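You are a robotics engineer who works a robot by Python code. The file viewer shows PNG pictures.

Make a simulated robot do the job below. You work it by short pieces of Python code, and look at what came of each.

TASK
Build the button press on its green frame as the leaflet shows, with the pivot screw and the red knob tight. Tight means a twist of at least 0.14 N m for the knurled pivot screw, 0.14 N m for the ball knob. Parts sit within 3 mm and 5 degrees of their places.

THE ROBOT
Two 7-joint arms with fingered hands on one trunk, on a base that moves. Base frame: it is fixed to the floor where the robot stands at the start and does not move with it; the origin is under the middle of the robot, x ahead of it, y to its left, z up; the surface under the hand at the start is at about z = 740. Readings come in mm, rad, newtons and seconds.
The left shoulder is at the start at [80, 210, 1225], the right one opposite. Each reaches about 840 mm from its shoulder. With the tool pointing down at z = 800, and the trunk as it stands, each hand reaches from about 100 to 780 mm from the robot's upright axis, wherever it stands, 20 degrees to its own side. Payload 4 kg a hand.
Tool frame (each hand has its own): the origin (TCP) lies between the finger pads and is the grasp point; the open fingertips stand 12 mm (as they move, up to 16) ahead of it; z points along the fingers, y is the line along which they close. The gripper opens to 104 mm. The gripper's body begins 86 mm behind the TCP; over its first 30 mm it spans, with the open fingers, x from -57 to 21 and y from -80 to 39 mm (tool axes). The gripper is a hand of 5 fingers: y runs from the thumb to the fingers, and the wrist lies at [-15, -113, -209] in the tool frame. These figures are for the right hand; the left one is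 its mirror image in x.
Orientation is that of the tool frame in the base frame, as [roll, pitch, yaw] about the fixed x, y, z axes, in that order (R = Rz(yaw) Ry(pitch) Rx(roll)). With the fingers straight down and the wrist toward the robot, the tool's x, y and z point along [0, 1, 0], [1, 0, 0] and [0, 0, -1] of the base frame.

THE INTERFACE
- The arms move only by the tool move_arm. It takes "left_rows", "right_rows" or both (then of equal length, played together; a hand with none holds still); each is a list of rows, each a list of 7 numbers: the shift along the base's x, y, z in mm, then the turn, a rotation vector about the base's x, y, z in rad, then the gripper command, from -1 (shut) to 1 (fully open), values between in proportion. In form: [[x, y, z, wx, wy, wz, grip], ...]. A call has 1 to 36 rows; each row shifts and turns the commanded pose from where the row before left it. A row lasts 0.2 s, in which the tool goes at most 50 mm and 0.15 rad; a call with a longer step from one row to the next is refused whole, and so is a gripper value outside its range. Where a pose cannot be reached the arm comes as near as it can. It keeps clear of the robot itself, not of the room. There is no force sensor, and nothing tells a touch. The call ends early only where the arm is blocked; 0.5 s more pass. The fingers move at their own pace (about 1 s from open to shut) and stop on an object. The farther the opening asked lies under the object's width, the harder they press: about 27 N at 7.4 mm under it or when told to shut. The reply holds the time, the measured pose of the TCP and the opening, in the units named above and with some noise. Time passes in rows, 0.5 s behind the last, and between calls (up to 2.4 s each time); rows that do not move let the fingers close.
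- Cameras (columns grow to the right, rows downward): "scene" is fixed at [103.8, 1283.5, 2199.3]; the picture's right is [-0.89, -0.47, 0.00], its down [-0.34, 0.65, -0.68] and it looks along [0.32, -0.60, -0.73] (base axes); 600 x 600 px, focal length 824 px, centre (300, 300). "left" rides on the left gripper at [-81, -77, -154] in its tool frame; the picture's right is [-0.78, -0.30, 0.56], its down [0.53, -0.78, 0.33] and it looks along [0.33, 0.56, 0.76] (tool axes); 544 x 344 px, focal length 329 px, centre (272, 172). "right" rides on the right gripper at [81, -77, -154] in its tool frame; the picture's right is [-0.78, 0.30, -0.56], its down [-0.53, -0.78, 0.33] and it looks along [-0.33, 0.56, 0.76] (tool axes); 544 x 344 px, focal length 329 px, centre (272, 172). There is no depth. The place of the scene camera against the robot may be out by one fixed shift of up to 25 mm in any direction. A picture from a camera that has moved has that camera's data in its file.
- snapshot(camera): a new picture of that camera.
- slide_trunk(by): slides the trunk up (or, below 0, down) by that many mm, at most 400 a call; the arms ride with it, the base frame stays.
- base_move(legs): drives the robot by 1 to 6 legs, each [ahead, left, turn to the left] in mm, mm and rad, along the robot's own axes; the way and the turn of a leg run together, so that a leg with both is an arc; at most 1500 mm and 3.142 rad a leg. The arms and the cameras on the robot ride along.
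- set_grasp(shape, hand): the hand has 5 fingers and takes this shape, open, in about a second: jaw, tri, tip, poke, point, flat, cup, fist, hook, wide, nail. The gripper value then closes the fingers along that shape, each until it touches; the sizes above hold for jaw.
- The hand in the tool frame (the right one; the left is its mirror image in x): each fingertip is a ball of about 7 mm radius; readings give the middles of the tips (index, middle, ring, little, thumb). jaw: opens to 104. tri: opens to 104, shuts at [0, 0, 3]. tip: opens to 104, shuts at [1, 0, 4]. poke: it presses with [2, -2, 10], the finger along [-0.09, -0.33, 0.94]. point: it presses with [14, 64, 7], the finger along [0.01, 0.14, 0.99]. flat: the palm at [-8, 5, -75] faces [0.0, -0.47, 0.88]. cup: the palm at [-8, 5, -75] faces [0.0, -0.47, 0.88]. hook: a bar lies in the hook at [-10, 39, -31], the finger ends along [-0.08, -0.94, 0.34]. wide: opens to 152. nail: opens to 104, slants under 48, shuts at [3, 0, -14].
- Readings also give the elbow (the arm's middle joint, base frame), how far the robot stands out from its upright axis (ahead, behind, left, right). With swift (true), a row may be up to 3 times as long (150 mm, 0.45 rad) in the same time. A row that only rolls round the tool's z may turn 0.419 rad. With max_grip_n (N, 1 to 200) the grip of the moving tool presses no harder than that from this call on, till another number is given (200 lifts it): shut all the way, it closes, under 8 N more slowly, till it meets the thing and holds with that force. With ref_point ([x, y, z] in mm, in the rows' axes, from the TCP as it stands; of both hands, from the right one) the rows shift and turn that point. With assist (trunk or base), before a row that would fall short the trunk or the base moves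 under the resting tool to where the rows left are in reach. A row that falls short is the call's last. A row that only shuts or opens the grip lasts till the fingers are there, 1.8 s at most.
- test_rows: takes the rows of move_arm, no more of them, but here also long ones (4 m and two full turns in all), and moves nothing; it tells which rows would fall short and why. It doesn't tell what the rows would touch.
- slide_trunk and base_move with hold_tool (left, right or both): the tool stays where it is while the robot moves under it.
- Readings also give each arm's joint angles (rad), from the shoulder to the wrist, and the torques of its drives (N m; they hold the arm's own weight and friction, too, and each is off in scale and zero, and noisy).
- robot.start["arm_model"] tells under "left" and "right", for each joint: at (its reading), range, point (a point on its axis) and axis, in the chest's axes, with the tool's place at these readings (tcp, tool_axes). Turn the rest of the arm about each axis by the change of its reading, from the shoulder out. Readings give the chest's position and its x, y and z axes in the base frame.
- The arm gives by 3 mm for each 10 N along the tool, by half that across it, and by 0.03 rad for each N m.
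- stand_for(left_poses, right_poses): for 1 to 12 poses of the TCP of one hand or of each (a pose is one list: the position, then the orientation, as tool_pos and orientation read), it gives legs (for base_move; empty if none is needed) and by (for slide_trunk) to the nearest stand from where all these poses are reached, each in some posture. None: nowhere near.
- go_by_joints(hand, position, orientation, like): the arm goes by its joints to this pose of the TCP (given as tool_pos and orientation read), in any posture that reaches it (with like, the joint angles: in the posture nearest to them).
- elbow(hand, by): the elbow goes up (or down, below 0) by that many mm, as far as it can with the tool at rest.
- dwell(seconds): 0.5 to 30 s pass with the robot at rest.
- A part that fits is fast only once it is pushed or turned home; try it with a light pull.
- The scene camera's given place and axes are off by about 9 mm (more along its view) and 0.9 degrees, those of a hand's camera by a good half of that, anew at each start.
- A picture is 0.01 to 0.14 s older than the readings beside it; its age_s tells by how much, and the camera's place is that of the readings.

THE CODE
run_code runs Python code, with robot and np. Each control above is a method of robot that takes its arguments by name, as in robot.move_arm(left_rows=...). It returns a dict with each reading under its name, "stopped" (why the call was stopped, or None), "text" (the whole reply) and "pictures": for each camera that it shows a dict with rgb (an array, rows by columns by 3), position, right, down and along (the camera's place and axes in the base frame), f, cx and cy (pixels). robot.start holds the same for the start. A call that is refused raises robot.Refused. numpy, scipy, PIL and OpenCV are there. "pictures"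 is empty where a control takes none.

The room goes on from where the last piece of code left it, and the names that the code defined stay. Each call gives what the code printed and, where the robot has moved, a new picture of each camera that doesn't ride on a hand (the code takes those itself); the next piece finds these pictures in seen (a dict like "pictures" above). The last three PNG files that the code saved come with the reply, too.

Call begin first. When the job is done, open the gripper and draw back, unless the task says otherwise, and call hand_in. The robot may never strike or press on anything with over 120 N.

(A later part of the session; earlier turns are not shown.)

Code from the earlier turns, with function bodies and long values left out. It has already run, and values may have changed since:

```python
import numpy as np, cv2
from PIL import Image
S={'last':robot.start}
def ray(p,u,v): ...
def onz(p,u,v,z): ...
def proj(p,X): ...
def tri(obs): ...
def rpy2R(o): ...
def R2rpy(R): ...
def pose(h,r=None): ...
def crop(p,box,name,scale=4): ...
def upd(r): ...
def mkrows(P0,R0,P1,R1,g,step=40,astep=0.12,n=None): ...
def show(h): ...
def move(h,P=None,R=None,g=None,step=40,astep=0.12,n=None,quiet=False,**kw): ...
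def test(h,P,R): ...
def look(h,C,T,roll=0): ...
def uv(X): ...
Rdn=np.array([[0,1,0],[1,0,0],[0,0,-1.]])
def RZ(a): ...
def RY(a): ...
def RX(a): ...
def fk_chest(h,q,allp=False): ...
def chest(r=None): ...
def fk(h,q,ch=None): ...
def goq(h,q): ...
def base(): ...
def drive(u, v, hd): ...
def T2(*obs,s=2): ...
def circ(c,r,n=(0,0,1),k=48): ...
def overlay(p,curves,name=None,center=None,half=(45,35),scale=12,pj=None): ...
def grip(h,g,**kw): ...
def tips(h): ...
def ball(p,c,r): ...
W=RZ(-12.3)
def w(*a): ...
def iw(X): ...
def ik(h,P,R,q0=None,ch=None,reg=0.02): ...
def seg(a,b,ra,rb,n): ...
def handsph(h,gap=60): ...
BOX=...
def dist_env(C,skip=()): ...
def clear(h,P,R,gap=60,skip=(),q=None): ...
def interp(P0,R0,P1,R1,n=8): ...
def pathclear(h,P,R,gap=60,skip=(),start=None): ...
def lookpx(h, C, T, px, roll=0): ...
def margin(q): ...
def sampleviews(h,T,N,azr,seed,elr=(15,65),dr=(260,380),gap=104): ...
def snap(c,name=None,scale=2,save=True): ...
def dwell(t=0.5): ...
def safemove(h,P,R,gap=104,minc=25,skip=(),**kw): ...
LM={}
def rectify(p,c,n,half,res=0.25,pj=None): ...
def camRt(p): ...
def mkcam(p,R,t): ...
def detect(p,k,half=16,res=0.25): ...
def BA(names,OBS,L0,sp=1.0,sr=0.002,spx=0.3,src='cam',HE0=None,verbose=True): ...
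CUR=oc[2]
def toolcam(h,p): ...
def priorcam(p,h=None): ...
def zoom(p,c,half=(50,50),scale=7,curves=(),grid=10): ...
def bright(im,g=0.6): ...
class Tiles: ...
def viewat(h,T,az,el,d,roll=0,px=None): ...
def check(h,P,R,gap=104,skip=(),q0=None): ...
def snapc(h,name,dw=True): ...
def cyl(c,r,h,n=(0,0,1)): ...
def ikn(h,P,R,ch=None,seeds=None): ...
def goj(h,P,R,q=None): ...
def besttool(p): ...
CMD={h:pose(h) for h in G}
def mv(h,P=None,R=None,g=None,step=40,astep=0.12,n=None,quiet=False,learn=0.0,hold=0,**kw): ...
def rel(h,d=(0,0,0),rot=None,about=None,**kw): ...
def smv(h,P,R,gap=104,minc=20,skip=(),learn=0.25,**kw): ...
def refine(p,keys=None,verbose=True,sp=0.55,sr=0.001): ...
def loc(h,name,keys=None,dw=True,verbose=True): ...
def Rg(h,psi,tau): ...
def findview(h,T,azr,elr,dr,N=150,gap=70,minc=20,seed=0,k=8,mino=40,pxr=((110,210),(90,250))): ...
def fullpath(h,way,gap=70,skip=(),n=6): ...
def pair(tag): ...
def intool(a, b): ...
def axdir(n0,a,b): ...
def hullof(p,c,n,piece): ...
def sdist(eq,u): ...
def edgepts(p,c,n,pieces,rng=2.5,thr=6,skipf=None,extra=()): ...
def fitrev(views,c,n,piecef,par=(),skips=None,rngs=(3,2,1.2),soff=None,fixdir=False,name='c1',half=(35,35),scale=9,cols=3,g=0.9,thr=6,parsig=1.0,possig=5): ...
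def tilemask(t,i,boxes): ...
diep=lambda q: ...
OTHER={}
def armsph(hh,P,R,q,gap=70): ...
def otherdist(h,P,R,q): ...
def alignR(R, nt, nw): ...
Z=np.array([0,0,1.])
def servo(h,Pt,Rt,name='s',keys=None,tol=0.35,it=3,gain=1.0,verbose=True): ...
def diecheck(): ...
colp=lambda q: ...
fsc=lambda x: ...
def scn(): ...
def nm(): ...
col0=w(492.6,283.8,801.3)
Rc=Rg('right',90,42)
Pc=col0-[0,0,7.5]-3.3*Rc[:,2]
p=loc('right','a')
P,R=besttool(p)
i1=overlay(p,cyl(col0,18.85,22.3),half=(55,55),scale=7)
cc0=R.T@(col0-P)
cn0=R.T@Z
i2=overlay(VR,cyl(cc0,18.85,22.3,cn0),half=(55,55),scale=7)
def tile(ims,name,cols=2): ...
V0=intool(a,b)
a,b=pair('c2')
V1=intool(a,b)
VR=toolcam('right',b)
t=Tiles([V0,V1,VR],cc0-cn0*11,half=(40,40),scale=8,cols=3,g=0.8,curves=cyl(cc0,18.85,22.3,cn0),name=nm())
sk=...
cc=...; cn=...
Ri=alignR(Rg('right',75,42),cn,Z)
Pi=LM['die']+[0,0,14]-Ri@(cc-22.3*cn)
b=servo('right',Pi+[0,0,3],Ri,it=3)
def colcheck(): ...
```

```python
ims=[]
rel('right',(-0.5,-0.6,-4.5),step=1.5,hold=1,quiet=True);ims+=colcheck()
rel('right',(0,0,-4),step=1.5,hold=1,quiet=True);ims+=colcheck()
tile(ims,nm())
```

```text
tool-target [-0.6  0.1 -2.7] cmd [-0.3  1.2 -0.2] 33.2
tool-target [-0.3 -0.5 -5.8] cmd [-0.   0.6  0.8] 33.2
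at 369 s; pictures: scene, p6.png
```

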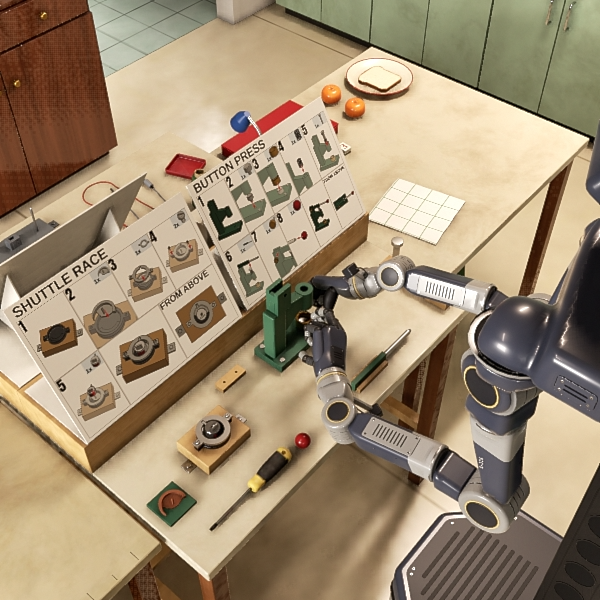

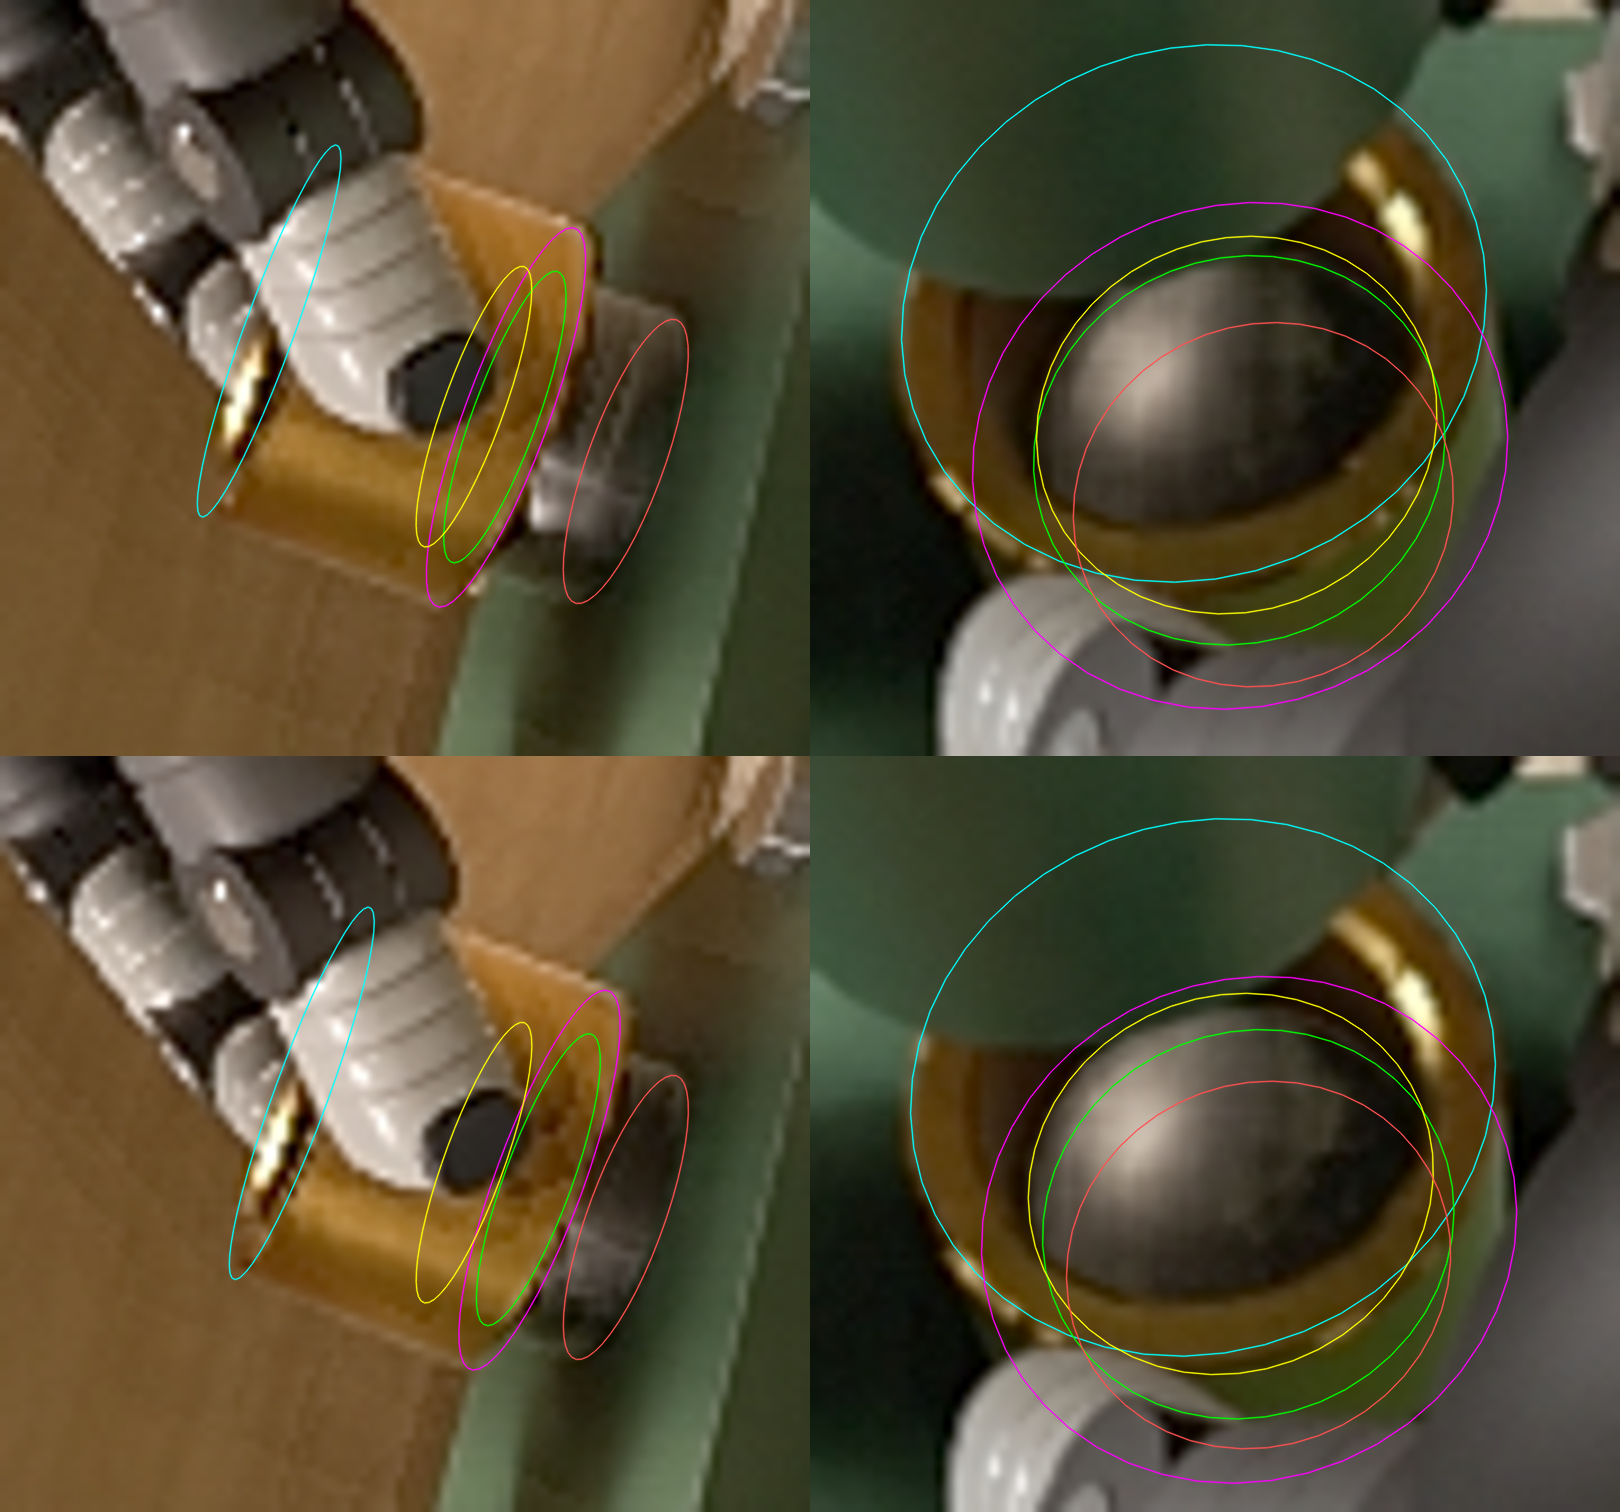

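```python
rel('right',(0,0,-7.8),step=1.5,hold=1,quiet=True);ims=colcheck()
grip('right',0.05)
rel('right',(0,0,5),step=3,quiet=True)
rel('right',(-14,-55,18),step=12,hold=1)
b=loc('right','b');a=loc('left','a',dw=False)
cur=cyl(LM['die']+[0,0,22.3],18.85,22.3)
ims+=[overlay(dict(p,rgb=bright(p['rgb'],0.7)),cur,center=proj(p,LM['die']+[0,0,12]),half=(45,42),scale=9) for p in (a,b)]
tile(ims,nm())
```

```text
tool-target [  1.   -0.2 -12.6] cmd [1.4 0.9 1.7] 33.2
right [600.6 287.  840.1] err [ 0.1 -2.1 -0.3] [ 2.  4. -1.] gap 54.4 q [-0.39  0.34  0.38  1.2   0.43 -0.7   0.3 ]
loc {'guide': 0.04, 'FL': 0.08, 'BR': 0.01} [-0.7  1.6  0.9  0.6  0.1  0.6]
no landmarks
at 376 s; pictures: scene, p7.png
```

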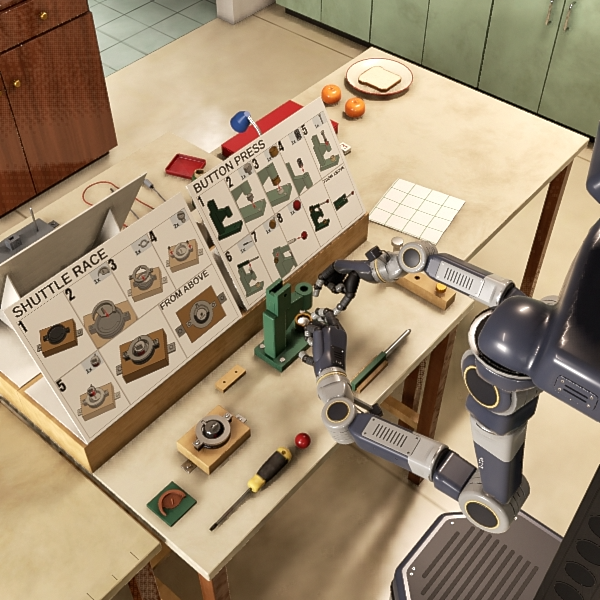

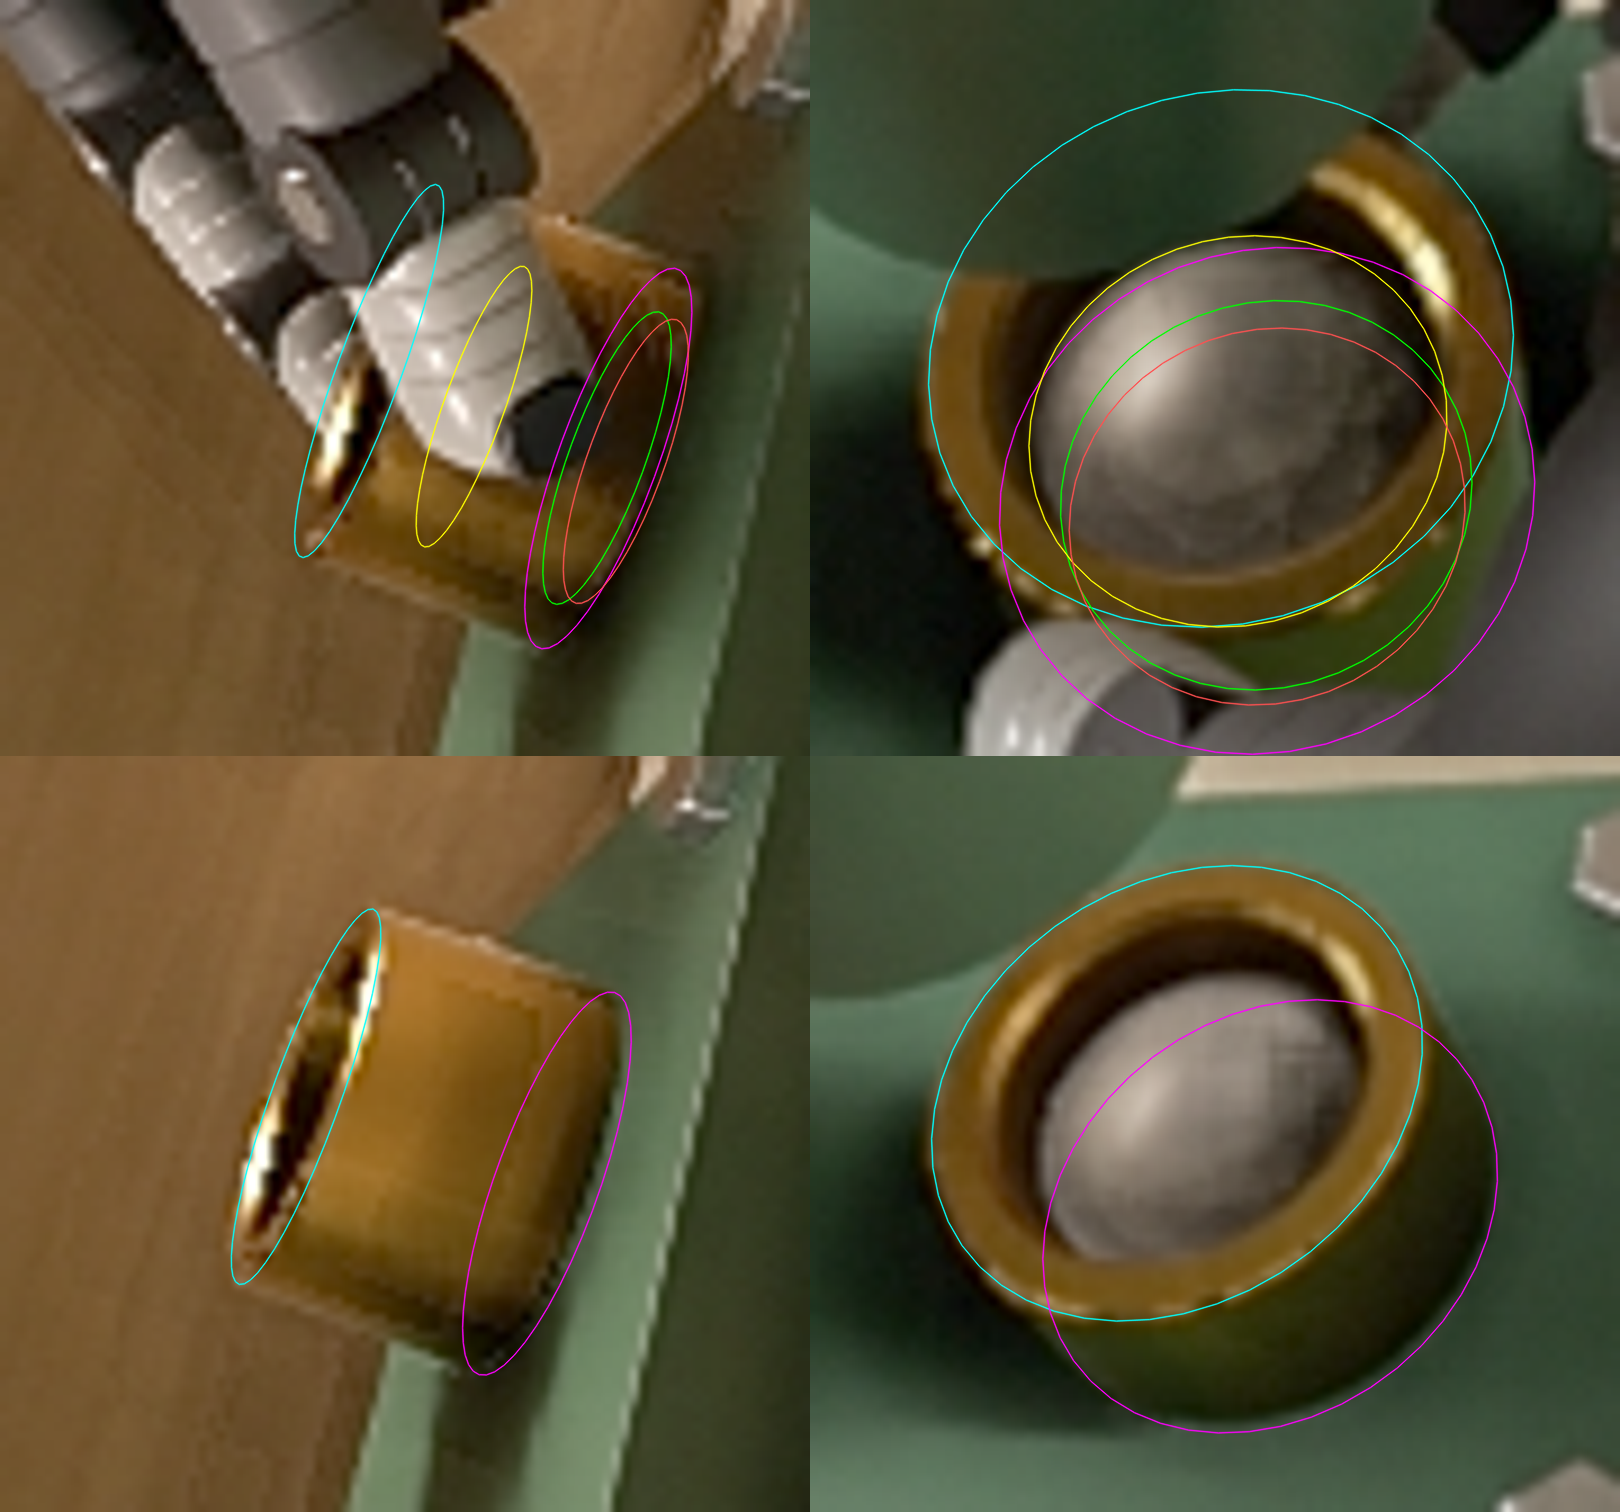

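```python
del BOX['collar'];BOX['collar']=([596,328,799],[634,366,822])
smv('right',w(520,200,900),Rg('right',40,30),gap=54,minc=12,skip=('frame','collar'))
smv('right',w(500,200,920),W@RZ(20)@Rdn,gap=54)
upd(robot.set_grasp(shape='tri',hand='right'));grip('right',-0.05);print(tips('right'))
Rs=W@RZ(25)@Rdn
Ps=LM['guide']+[0,0,26];qi=check('right',Ps,Rs,gap=44);OTHER['right']=(Ps,Rs,qi)
vv=findview('left',LM['guide']+[0,0,20],(10,45),(5,28),(230,320),N=500)
OTHER.clear()
```

```text
right [519.5 199.5 902.9] err [-0.5 -0.5  2.9] [-2. -5.  1.] gap 54.4 q [-0.67  0.1   0.38  1.76 -0.48 -1.17  1.36]
right [501.2 199.2 921.1] err [ 1.2 -0.8  1.1] [1. 4. 1.] gap 54.4 q [-0.44  0.3   0.43  1.76  0.09 -1.43 -0.34]
[[  9.5  31.6   3.6]
 [ -9.3  31.7   4.4]
 [-24.6  -6.1 -55.8]
 [-36.3  -7.6 -61.9]
 [  0.2 -32.1   3.3]]
[615. 347. 945.] ik 0.0 0.0 [-0.52  0.78  0.29  1.12 -0.09 -1.24 -0.19] mg 0.76 (16.0, 'guide') path (9.5, 'guide') other 61
0 [ 11.8  10.1 237.5  -0.9] [535. 372. 857.] [-0.16 -0.04 -0.34  1.28  1.39  0.48  0.17] (24.6, 'cheek') 92 [422. 150.]
1 [ 26.8   9.5 254.3  -1.2] [528. 365. 880.] [-0.07 -0.07 -0.2   1.3  -0.24  0.22  1.97] (26.8, 'cheek') 72 [376. 158.]
2 [ 13.9   5.8 277.5  -0.7] [512. 380. 869.] [-0.05 -0.13 -0.25  1.29  0.32  0.4   0.92] (36.7, 'clutter') 82 [370. 137.]
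3 [ 12.4   6.1 278.1  -0.7] [504. 383. 858.] [-0.05 -0.16 -0.31  1.32  0.72  0.39  0.57] (24.3, 'clutter') 98 [399. 130.]
4 [ 20.9   6.6 275.5  -0.4] [541. 443. 898.] [ 0.03 -0.1  -0.13  1.29 -0.08  0.47  1.03] (21.4, 'column') 107 [417. 206.]
5 [ 21.    8.6 264.8  -1.2] [522. 380. 871.] [-0.08 -0.11 -0.31  1.32  1.01  0.35  0.76] (27.3, 'clutter') 88 [410. 188.]
6 [ 30.    7.2 265.2  -1.1] [524. 383. 872.] [ 0.05 -0.08 -0.2   1.26  2.48 -0.35 -0.88] (26.6, 'left') 86 [386. 159.]
7 [ 14.7   7.6 277.    0.2] [539. 436. 932.] [ 0.04 -0.12 -0.08  1.48 -0.6   0.38  0.97] (22.4, 'cheek') 87 [382. 188.]
at 383 s; pictures: scene
```

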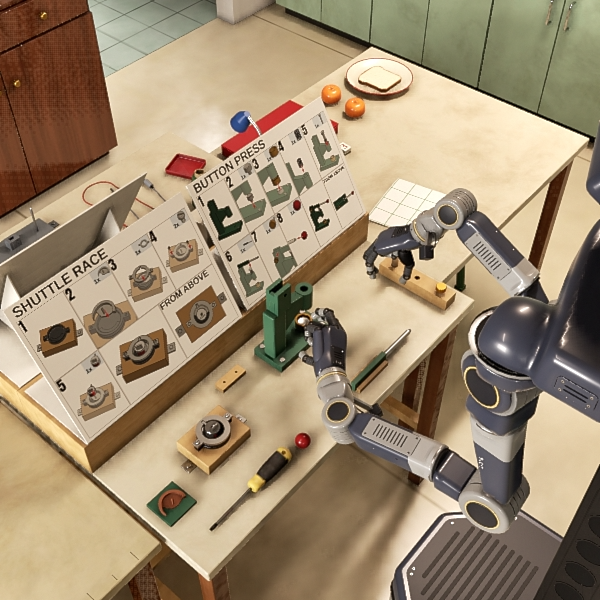

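```python
RLobs=CMD['left'][1].copy()
smv('left',w(480,470,960),RLobs,gap=70);smv('left',w(500,590,1020),RLobs,gap=70)
spr0=w(509.3,349.5,809.5)
Rs=W@RZ(25)@Rdn
check('right',spr0-[0,0,5],Rs,gap=46,skip=('spring','table'))
smv('right',spr0+w(-10,-30,80),Rs,gap=48)
loc('right','s0')
mv('right',spr0+w(0,0,25),Rs,step=15,hold=1,learn=0.3)
p=loc('right','s1');P,R=besttool(p);print(iw(P-CMD['right'][0]))
sprp=lambda q:[[(0,q[0]-1),(1,q[0]),(q[1]-1,q[0]),(q[1],q[0]-1)]]
sp_,_,spar=fitrev([CUR['s0'],p,CUR['lv0'],CUR['lv1'],CUR['lv3'],CUR['cr9']],spr0,Z,sprp,(11.5,30),fixdir=True,soff=[0.3]*6,scale=8,name=nm(),thr=15);print(iw(sp_))
```

```text
left [477.4 469.4 960.1] err [-2.6 -0.6  0.1] [1. 5. 5.] gap 68.2 q [-0.23 -0.23  0.43  1.75  1.72 -0.87 -2.29]
left [ 504.   589.6 1019.1] err [ 4.  -0.4 -0.9] [-0.  5.  5.] gap 68.2 q [-0.01  0.14  0.76  1.68  1.47 -1.44 -2.02]
[509. 349. 804.] ik 0.0 0.0 [-0.68  0.34  0.3   1.29 -0.07 -0.97 -0.05] mg 1.04 (21.2, 'clutter') path (21.2, 'clutter') other 173
right [499.4 318.1 889.4] err [ 0.1 -1.4 -0.1] [-1.  6.  1.] gap 49.1 q [-0.62  0.33  0.28  1.59 -0.02 -1.27 -0.11]
loc {'guide': 0.05, 'FL': 0.2, 'FR': 0.68} [ 0.6  1.2 -0.7  0.5 -0.   0.4]
right [508.8 350.6 834.5] err [-0.5  1.1  0. ] [-1.  7.  2.] gap 49.1 q [-0.66  0.34  0.26  1.38 -0.06 -1.08 -0.04]
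loc {'guide': 0.18, 'FR': 1.75} [-0.6  0.5 -1.  -0.1  0.7  0.1]
[-1.122  0.864 -0.01 ]
c [571.547 232.723 809.018] n [-0. -0.  1.] par [11.412 29.139] off [ 0.1 -0.4  0.1 -0.2 -0.   0.1 -0.1 -0.2  0.2 -0.  -0.1  0.7]
[508.85  349.138 809.018]
at 390 s; pictures: scene, p8.png
```

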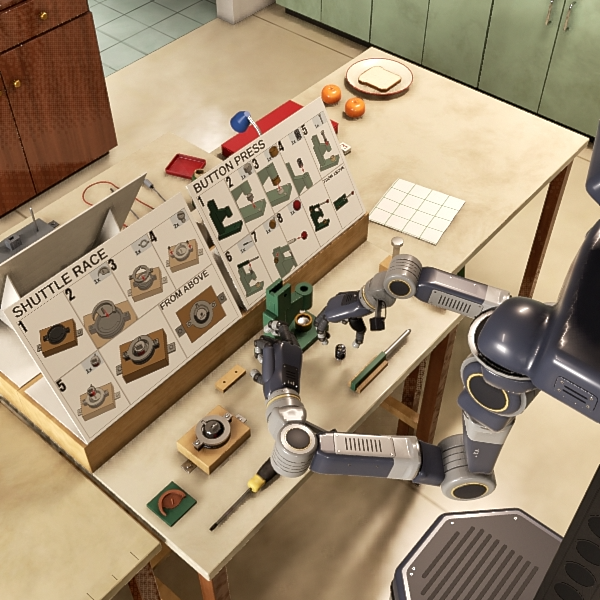

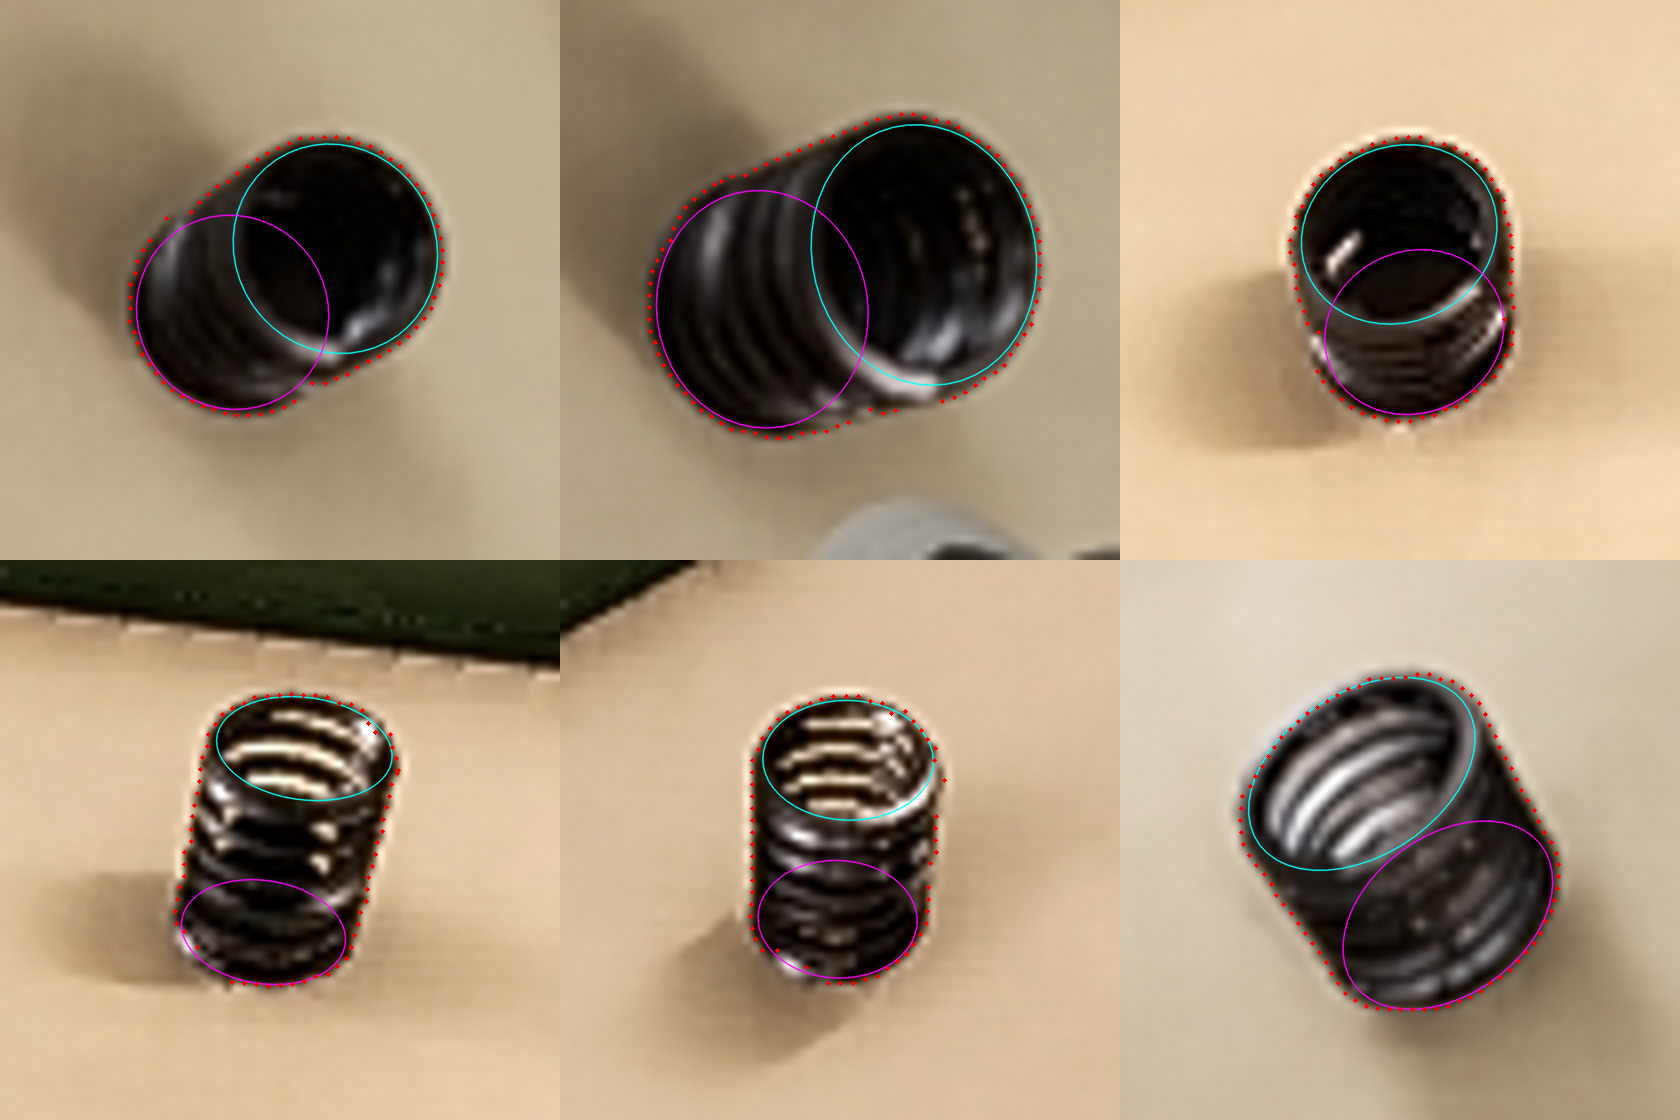

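```python
spr0=sp_.copy()
mv('right',spr0+w(0.6,-0.5,-6.5)-1.0*Rs[:,1],Rs,step=8,hold=1)
p=loc('right','a');P,R=besttool(p);print(R.T@(spr0-P))
grip('right',-1,max_grip_n=6);dwell(1.5)
p=loc('right','a');P,R=besttool(p);print(S['last']['right_finger_gap'],tips('right')[[0,1,4]])
sc0=R.T@(spr0-P);sn0=R.T@Z;print(sc0,sn0)
i1=overlay(p,cyl(spr0,11.4,29.2),half=(50,45),scale=8)
rel('right',(0,0,40),step=8,hold=1)
b=loc('right','b');VR=toolcam('right',b);print(S['last']['right_finger_gap'])
tile([i1,overlay(VR,cyl(sc0,11.4,29.2,sn0),half=(50,45),scale=8)],nm())
```

```text
right [508.7 347.8 801.8] err [ 0.1 -0.4 -0.7] [-1.  7.  2.] gap 49.1 q [-0.65  0.32  0.26  1.3  -0.06 -0.97 -0.04]
no landmarks
[ 0.699  0.77  -6.247]
no landmarks
15.7 [[  9.   11.8   4.1]
 [ -9.1  13.7   4.2]
 [ -0.2 -19.    2.9]]
[ 0.71   0.721 -6.247] [ 0.003 -0.005 -1.   ]
right [506.5 346.7 842.9] err [-2.1 -1.6  0.4] [ 1.  5. -0.] gap 15.7 q [-0.65  0.34  0.25  1.42 -0.06 -1.11 -0.04]
loc {'guide': 0.32, 'FR': 0.27} [ 1.2  1.1  0.9 -0.5 -0.4  0.7]
15.7
at 397 s; pictures: scene, p9.png
```

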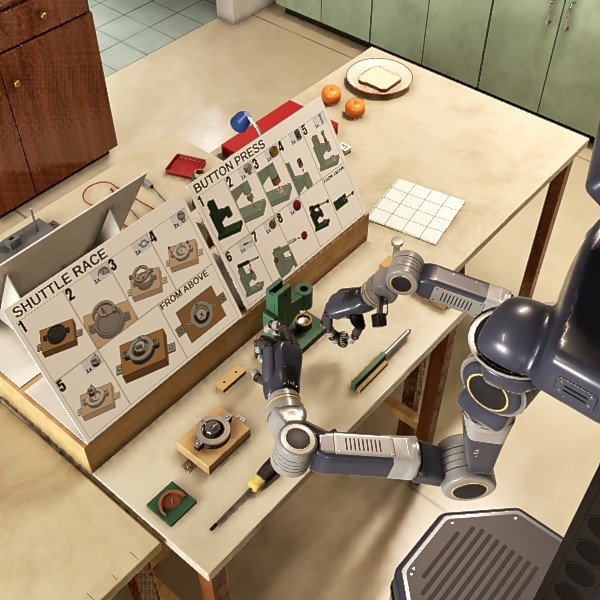

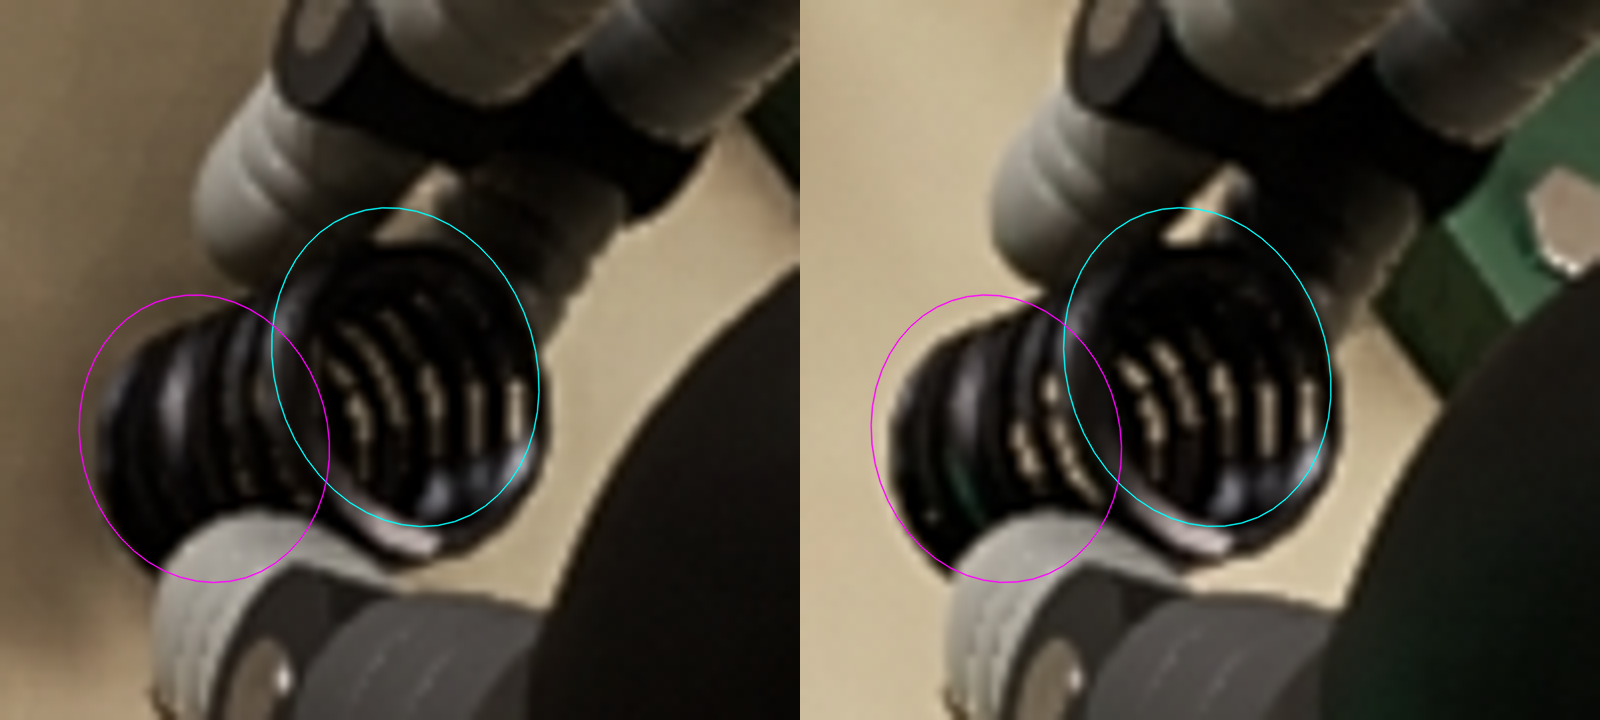

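```python
smv('right',w(510,300,970),Rs,gap=20)
smv('right',w(590,290,975),Rs,gap=20)
Pl=w(505,462,1015);OTHER['right']=(Ps,Rs,qi);check('left',Pl,RLobs,gap=70);OTHER.clear()
smv('left',Pl,RLobs,gap=70)
a,b=pair('s2');V0=intool(a,b)
smv('right',w(590,290,975),RZ(60)@Rs,gap=20)
a,b=pair('s3');V1=intool(a,b);VR=toolcam('right',b)
sc1=sc0+[-1.8,-2.2,0]
t=Tiles([V0,V1,VR],sc1-sn0*15,half=(40,40),scale=8,cols=3,g=0.7,curves=cyl(sc1,11.4,29.2,sn0),name=nm())
```

```text
right [510.6 298.6 973.6] err [ 0.6 -1.4  3.6] [ 1.  5. -0.] gap 15.7 q [-0.56  0.49  0.3   1.7  -0.03 -1.54 -0.19]
right [589.4 290.2 975.8] err [-0.6  0.2  0.8] [-2.  1.  1.] gap 15.7 q [-0.45  0.7   0.3   1.39 -0.02 -1.44 -0.29]
[ 505.  462. 1015.] ik 0.0 0.0 [-0.22 -0.1   0.45  1.83  1.5  -0.9  -2.02] mg 0.73 (89.8, 'cheek') path (89.8, 'cheek') other 25
left [ 507.9  458.7 1016.7] err [ 2.9 -3.3  1.7] [ 0. -5. -3.] gap 68.2 q [-0.28 -0.1   0.49  1.84  1.51 -0.88 -2.02]
right [590.3 288.6 973.9] err [ 0.3 -1.4 -1.1] [4. 4. 4.] gap 15.4 q [-0.21  0.98  0.24  0.87  0.45 -1.72 -1.33]
at 405 s; pictures: scene, p10.png
```

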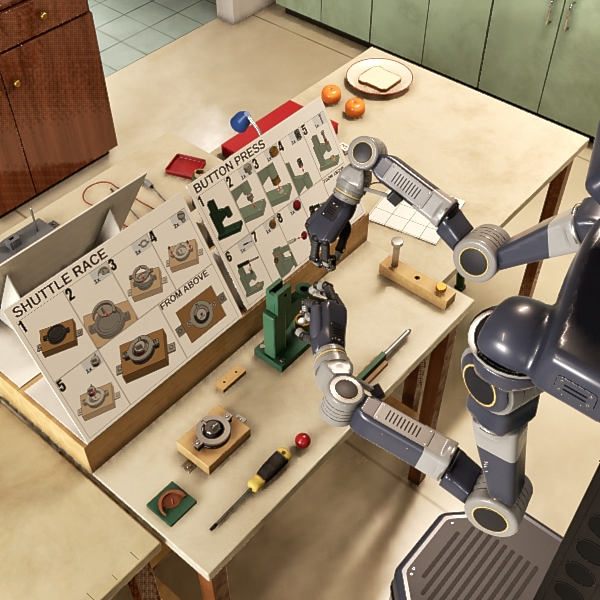

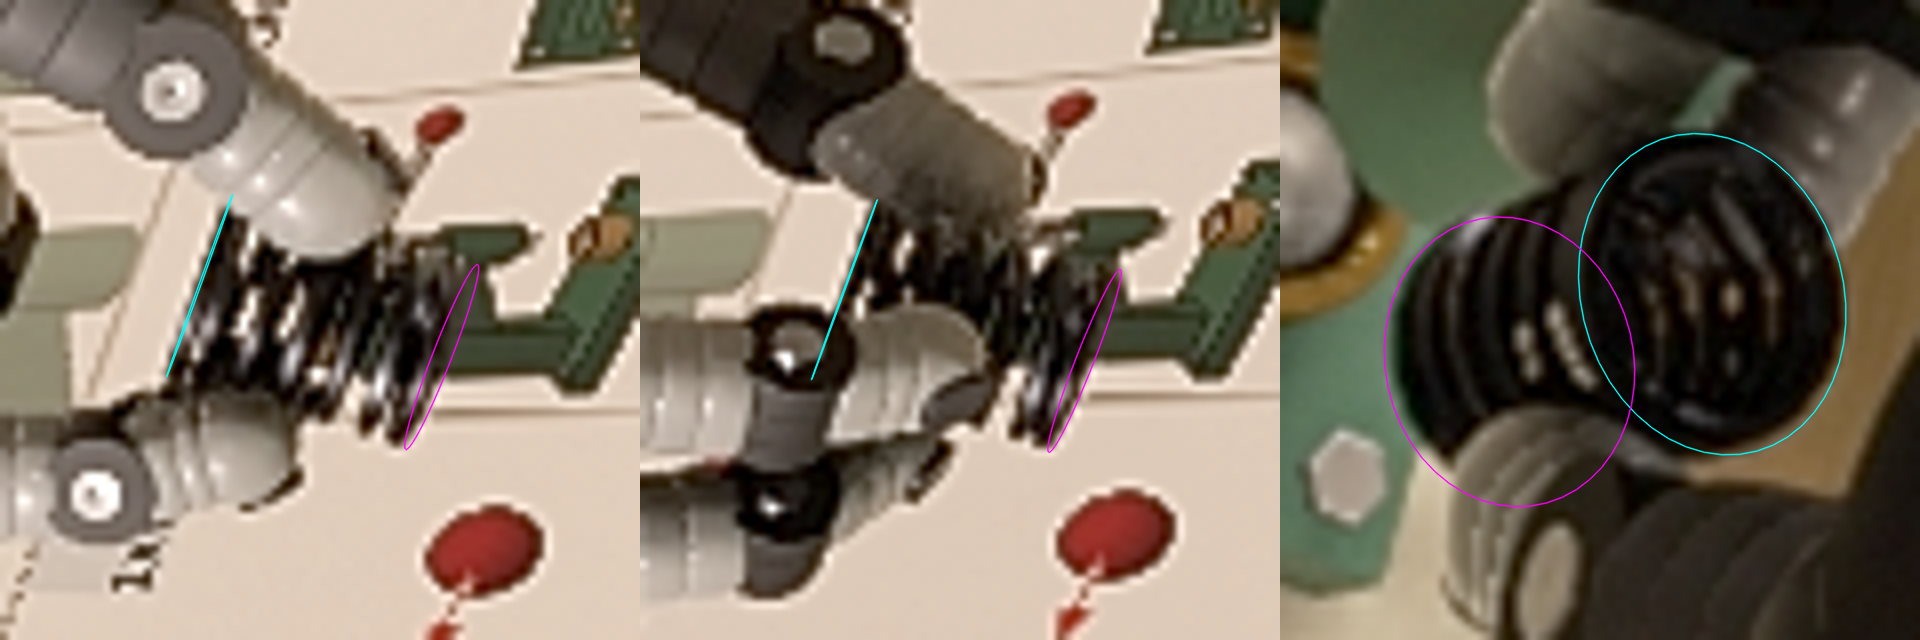

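```python
sk=[tilemask(t,0,[(190,0,640,262),(0,385,300,640),(440,270,640,400)]),tilemask(t,1,[(860,0,1280,265),(640,300,1005,640),(1080,270,1280,400)]),tilemask(t,2,[(1540,0,1920,245),(1450,410,1690,640)])]
sc2,sn2,_=fitrev([V0,V1,VR],sc1,sn0,sprp,(11.4,29.2),skips=sk,soff=[0.6,0.6,0.05],parsig=0.05,name=None,thr=10,rngs=(1.5,1.2),fixdir=True)
rel('left',(-5,15,0))
Rs2=alignR(Rs,sn2,Z);Ps=LM['guide']-Rs2@(sc2-29.2*sn2);print(iw(Ps))
smv('right',w(595,300,972),Rs2,gap=20)
mv('right',Ps+[0,0,20],Rs2,step=12,hold=1,learn=0.3)
mv('right',Ps+[0,0,4],Rs2,step=5,hold=1)
def sprcheck():
    b=loc('right','b');a=loc('left','a',dw=False);P,R=besttool(b)
    print('tool-target',iw(P-Ps).round(1),'cmd',iw(P-CMD['right'][0]).round(1),S['last']['right_finger_gap'])
    cur=[x@R.T+P for x in cyl(sc2,11.4,29.2,sn2)]+[circ(LM['guide'],18.2),circ(LM['guide'],8.3)]
    return [overlay(dict(p,rgb=bright(p['rgb'],0.7)),cur,center=proj(p,LM['guide']+[0,0,8]),half=(45,42),scale=9) for p in (a,b)]
tile(sprcheck(),nm())
```

```text
c [-1.016 -1.2   -6.659] n [ 0.003 -0.005 -1.   ] par [11.403 29.217] off [ 0.2 -0.3  0.3 -0.1  0.  -0. ]
left [ 502.9  474.2 1016.2] err [ 2.2 -2.   0.8] [-2. -4. -5.] gap 68.2 q [-0.25 -0.1   0.52  1.84  1.53 -0.94 -2.04]
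[615.688 348.305 941.592]
right [595.  298.9 971.6] err [-0.  -1.1 -0.4] [-2. -4. -4.] gap 15.4 q [-0.47  0.72  0.3   1.34 -0.04 -1.41 -0.27]
right [614.6 349.1 962.2] err [-1.1  0.8  0.6] [-5.  0. -0.] gap 15.4 q [-0.51  0.8   0.27  1.16 -0.09 -1.3  -0.18]
right [615.9 348.3 944.8] err [ 0.3  0.  -0.8] [1. 3. 1.] gap 15.4 q [-0.51  0.78  0.27  1.13 -0.08 -1.26 -0.19]
loc {'FL': 0.34, 'FR': 0.35, 'w1': 0.06, 'w2': 0.08, 'pivot': 0.12} [-0.8  1.5 -0.  -0.8  0.8 -1.1]
loc {'pivot': 0.04} [ 0.1  0.1  1.2 -0.3 -0.6  0.1]
tool-target [-0.2  0.9  4. ] cmd [-0.2  0.9 -0. ] 15.4
at 411 s; pictures: scene, p11.png
```

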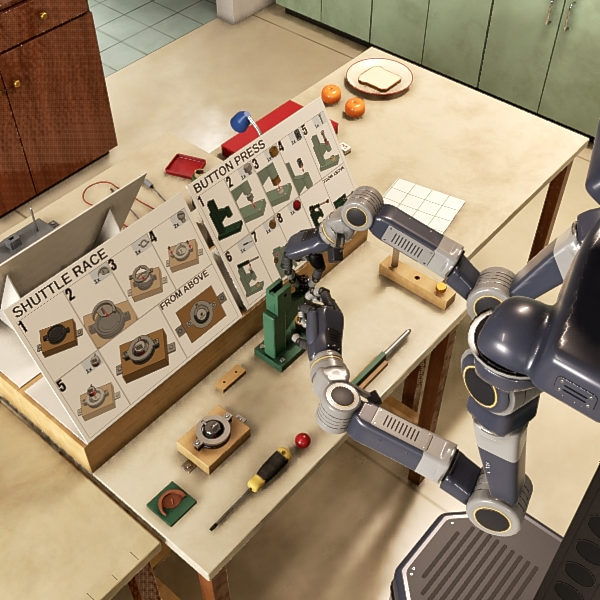

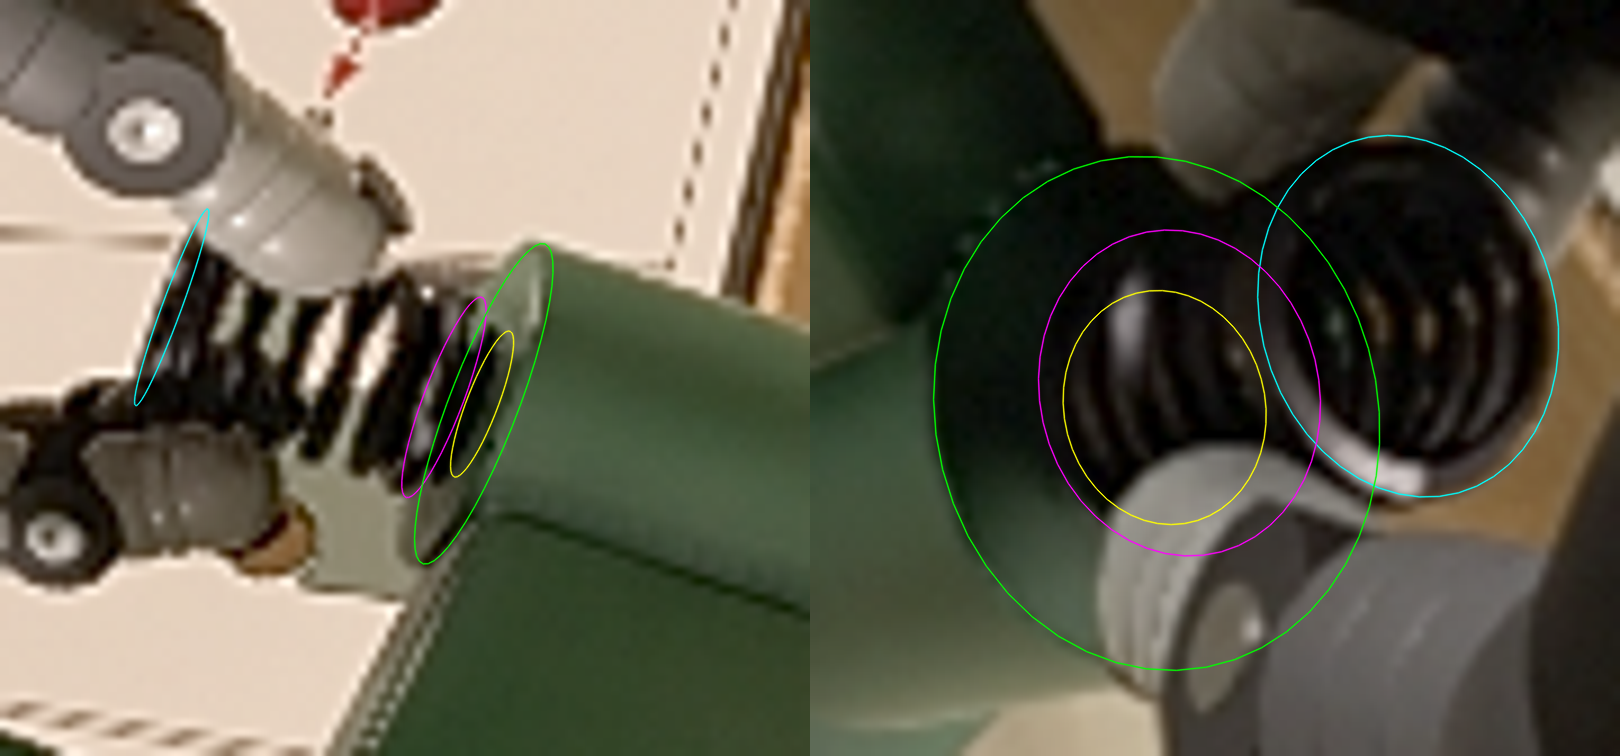

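```python
rel('right',(0.6,-0.6,-2.5),step=1.5,hold=1,quiet=True)
b=loc('right','b');P,R=besttool(b);e=iw(Ps-P)+[0.4,0.2,0];print(e)
rel('right',(0.7*e[0],0.7*e[1],e[2]-0.3),step=1,hold=1,quiet=True)
ims=sprcheck()
tile(ims,nm())
```

```text
loc {'FL': 0.33, 'FR': 0.44, 'w1': 0.1, 'w2': 0.13, 'pivot': 0.14} [ 0.6  1.5 -0.7 -1.2  0.2 -1.4]
[-0.457  0.01  -2.058]
loc {'FL': 0.3, 'FR': 0.47, 'w1': 0.08, 'w2': 0.1, 'pivot': 0.17} [ 1.4  2.1  0.7 -0.7  0.3 -1.1]
loc {'pivot': 0.04} [ 0.1  0.1  1.3 -0.3 -0.6  0.1]
tool-target [-0.4 -0.3  1.1] cmd [-0.6  0.3  1.9] 16.0
at 413 s; pictures: scene, p12.png
```

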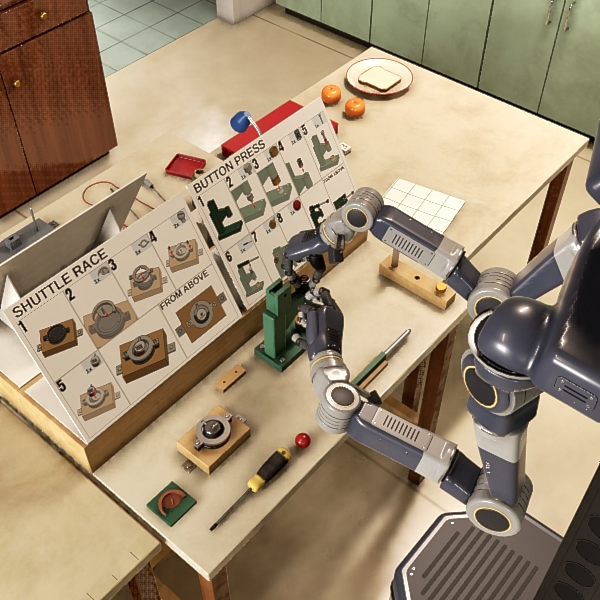

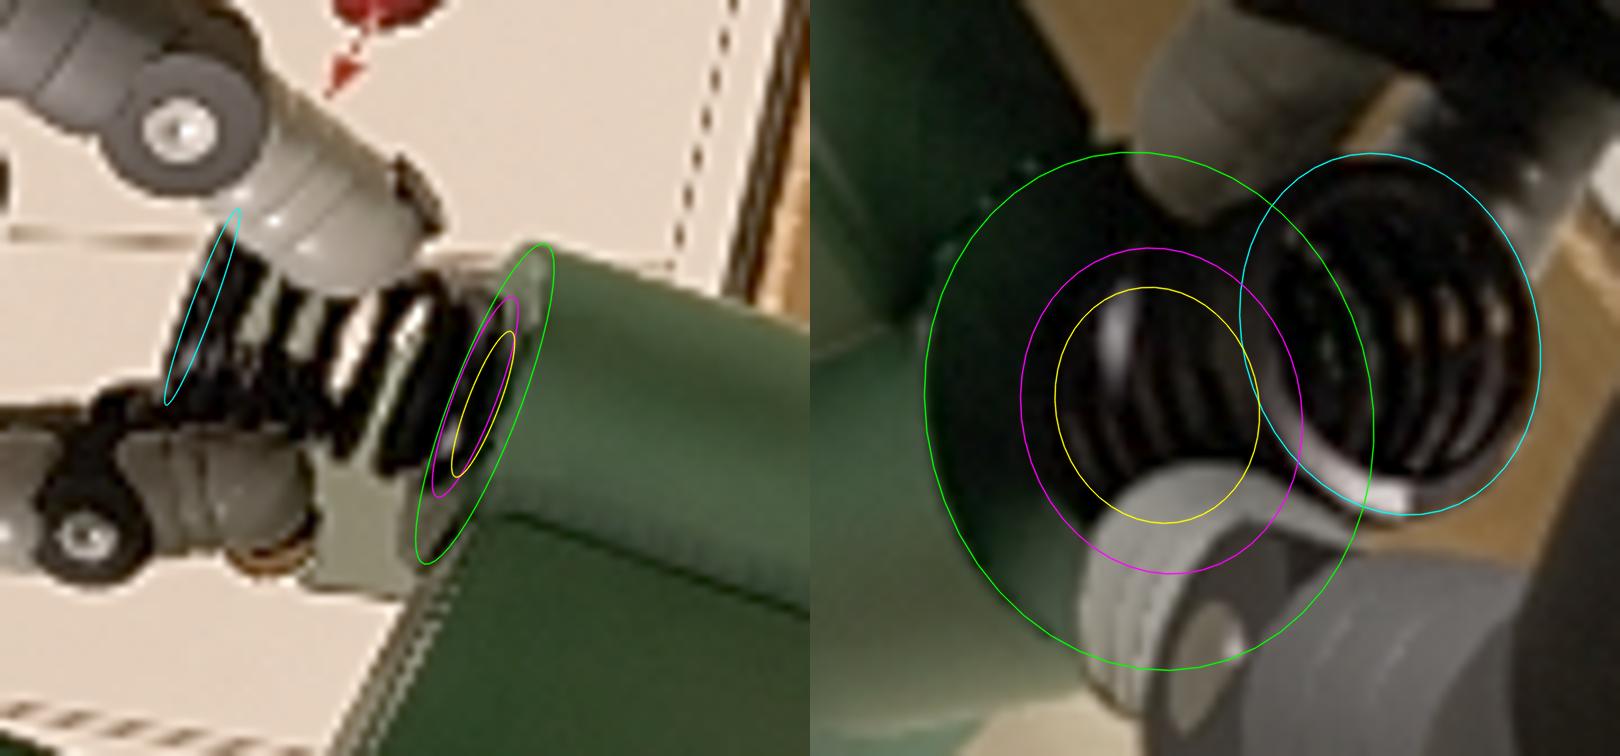

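```python
rel('right',(0.8,0.4,0),hold=1,quiet=True)
for g in [-0.68,-0.55,-0.4,-0.2]:grip('right',g)
rel('right',(0,0,35),step=7,hold=1)
b=loc('right','b');a=loc('left','a',dw=False)
rel('right',(-25,-60,10),step=15,hold=1)
b2=loc('right','b2')
spc,_,_=fitrev([a,b,b2],LM['guide']+[0,0,29.2],Z,sprp,(11.4,29.2),soff=[0.3,0.2,0.2],parsig=0.05,name=nm(),thr=6,rngs=(2,1.2),fixdir=True,g=0.55,half=(36,40));print(iw(spc-LM['guide']))
```

```text
right [616.6 348.8 974.2] err [-0.2  0.6 -1.5] [2. 5. 2.] gap 38.7 q [-0.5   0.83  0.26  1.16 -0.09 -1.33 -0.18]
loc {'FL': 0.27, 'FR': 0.28, 'w1': 0.02, 'w2': 0.16, 'pivot': 0.08} [ 0.9  0.4  0.3 -0.3  0.1 -1.1]
loc {'pivot': 0.05} [ 0.1  0.1  1.3 -0.3 -0.6  0. ]
right [590.9 287.3 985.2] err [-0.9 -0.8 -0.5] [2. 6. 2.] gap 38.7 q [-0.43  0.73  0.3   1.38 -0.02 -1.46 -0.29]
loc {'FL': 0.27, 'FR': 0.02, 'BR': 0.19, 'w1': 0.17, 'w2': 0.08, 'pivot': 0.17} [ 1.   1.7  0.9 -0.8 -0.8 -1.2]
c [675.867 208.109 949.909] n [-0. -0.  1.] par [11.403 29.212] off [-0.   0.1  0.  -0.   0.   0. ]
[ 0.952  0.436 30.855]
at 421 s; pictures: scene, p13.png
```

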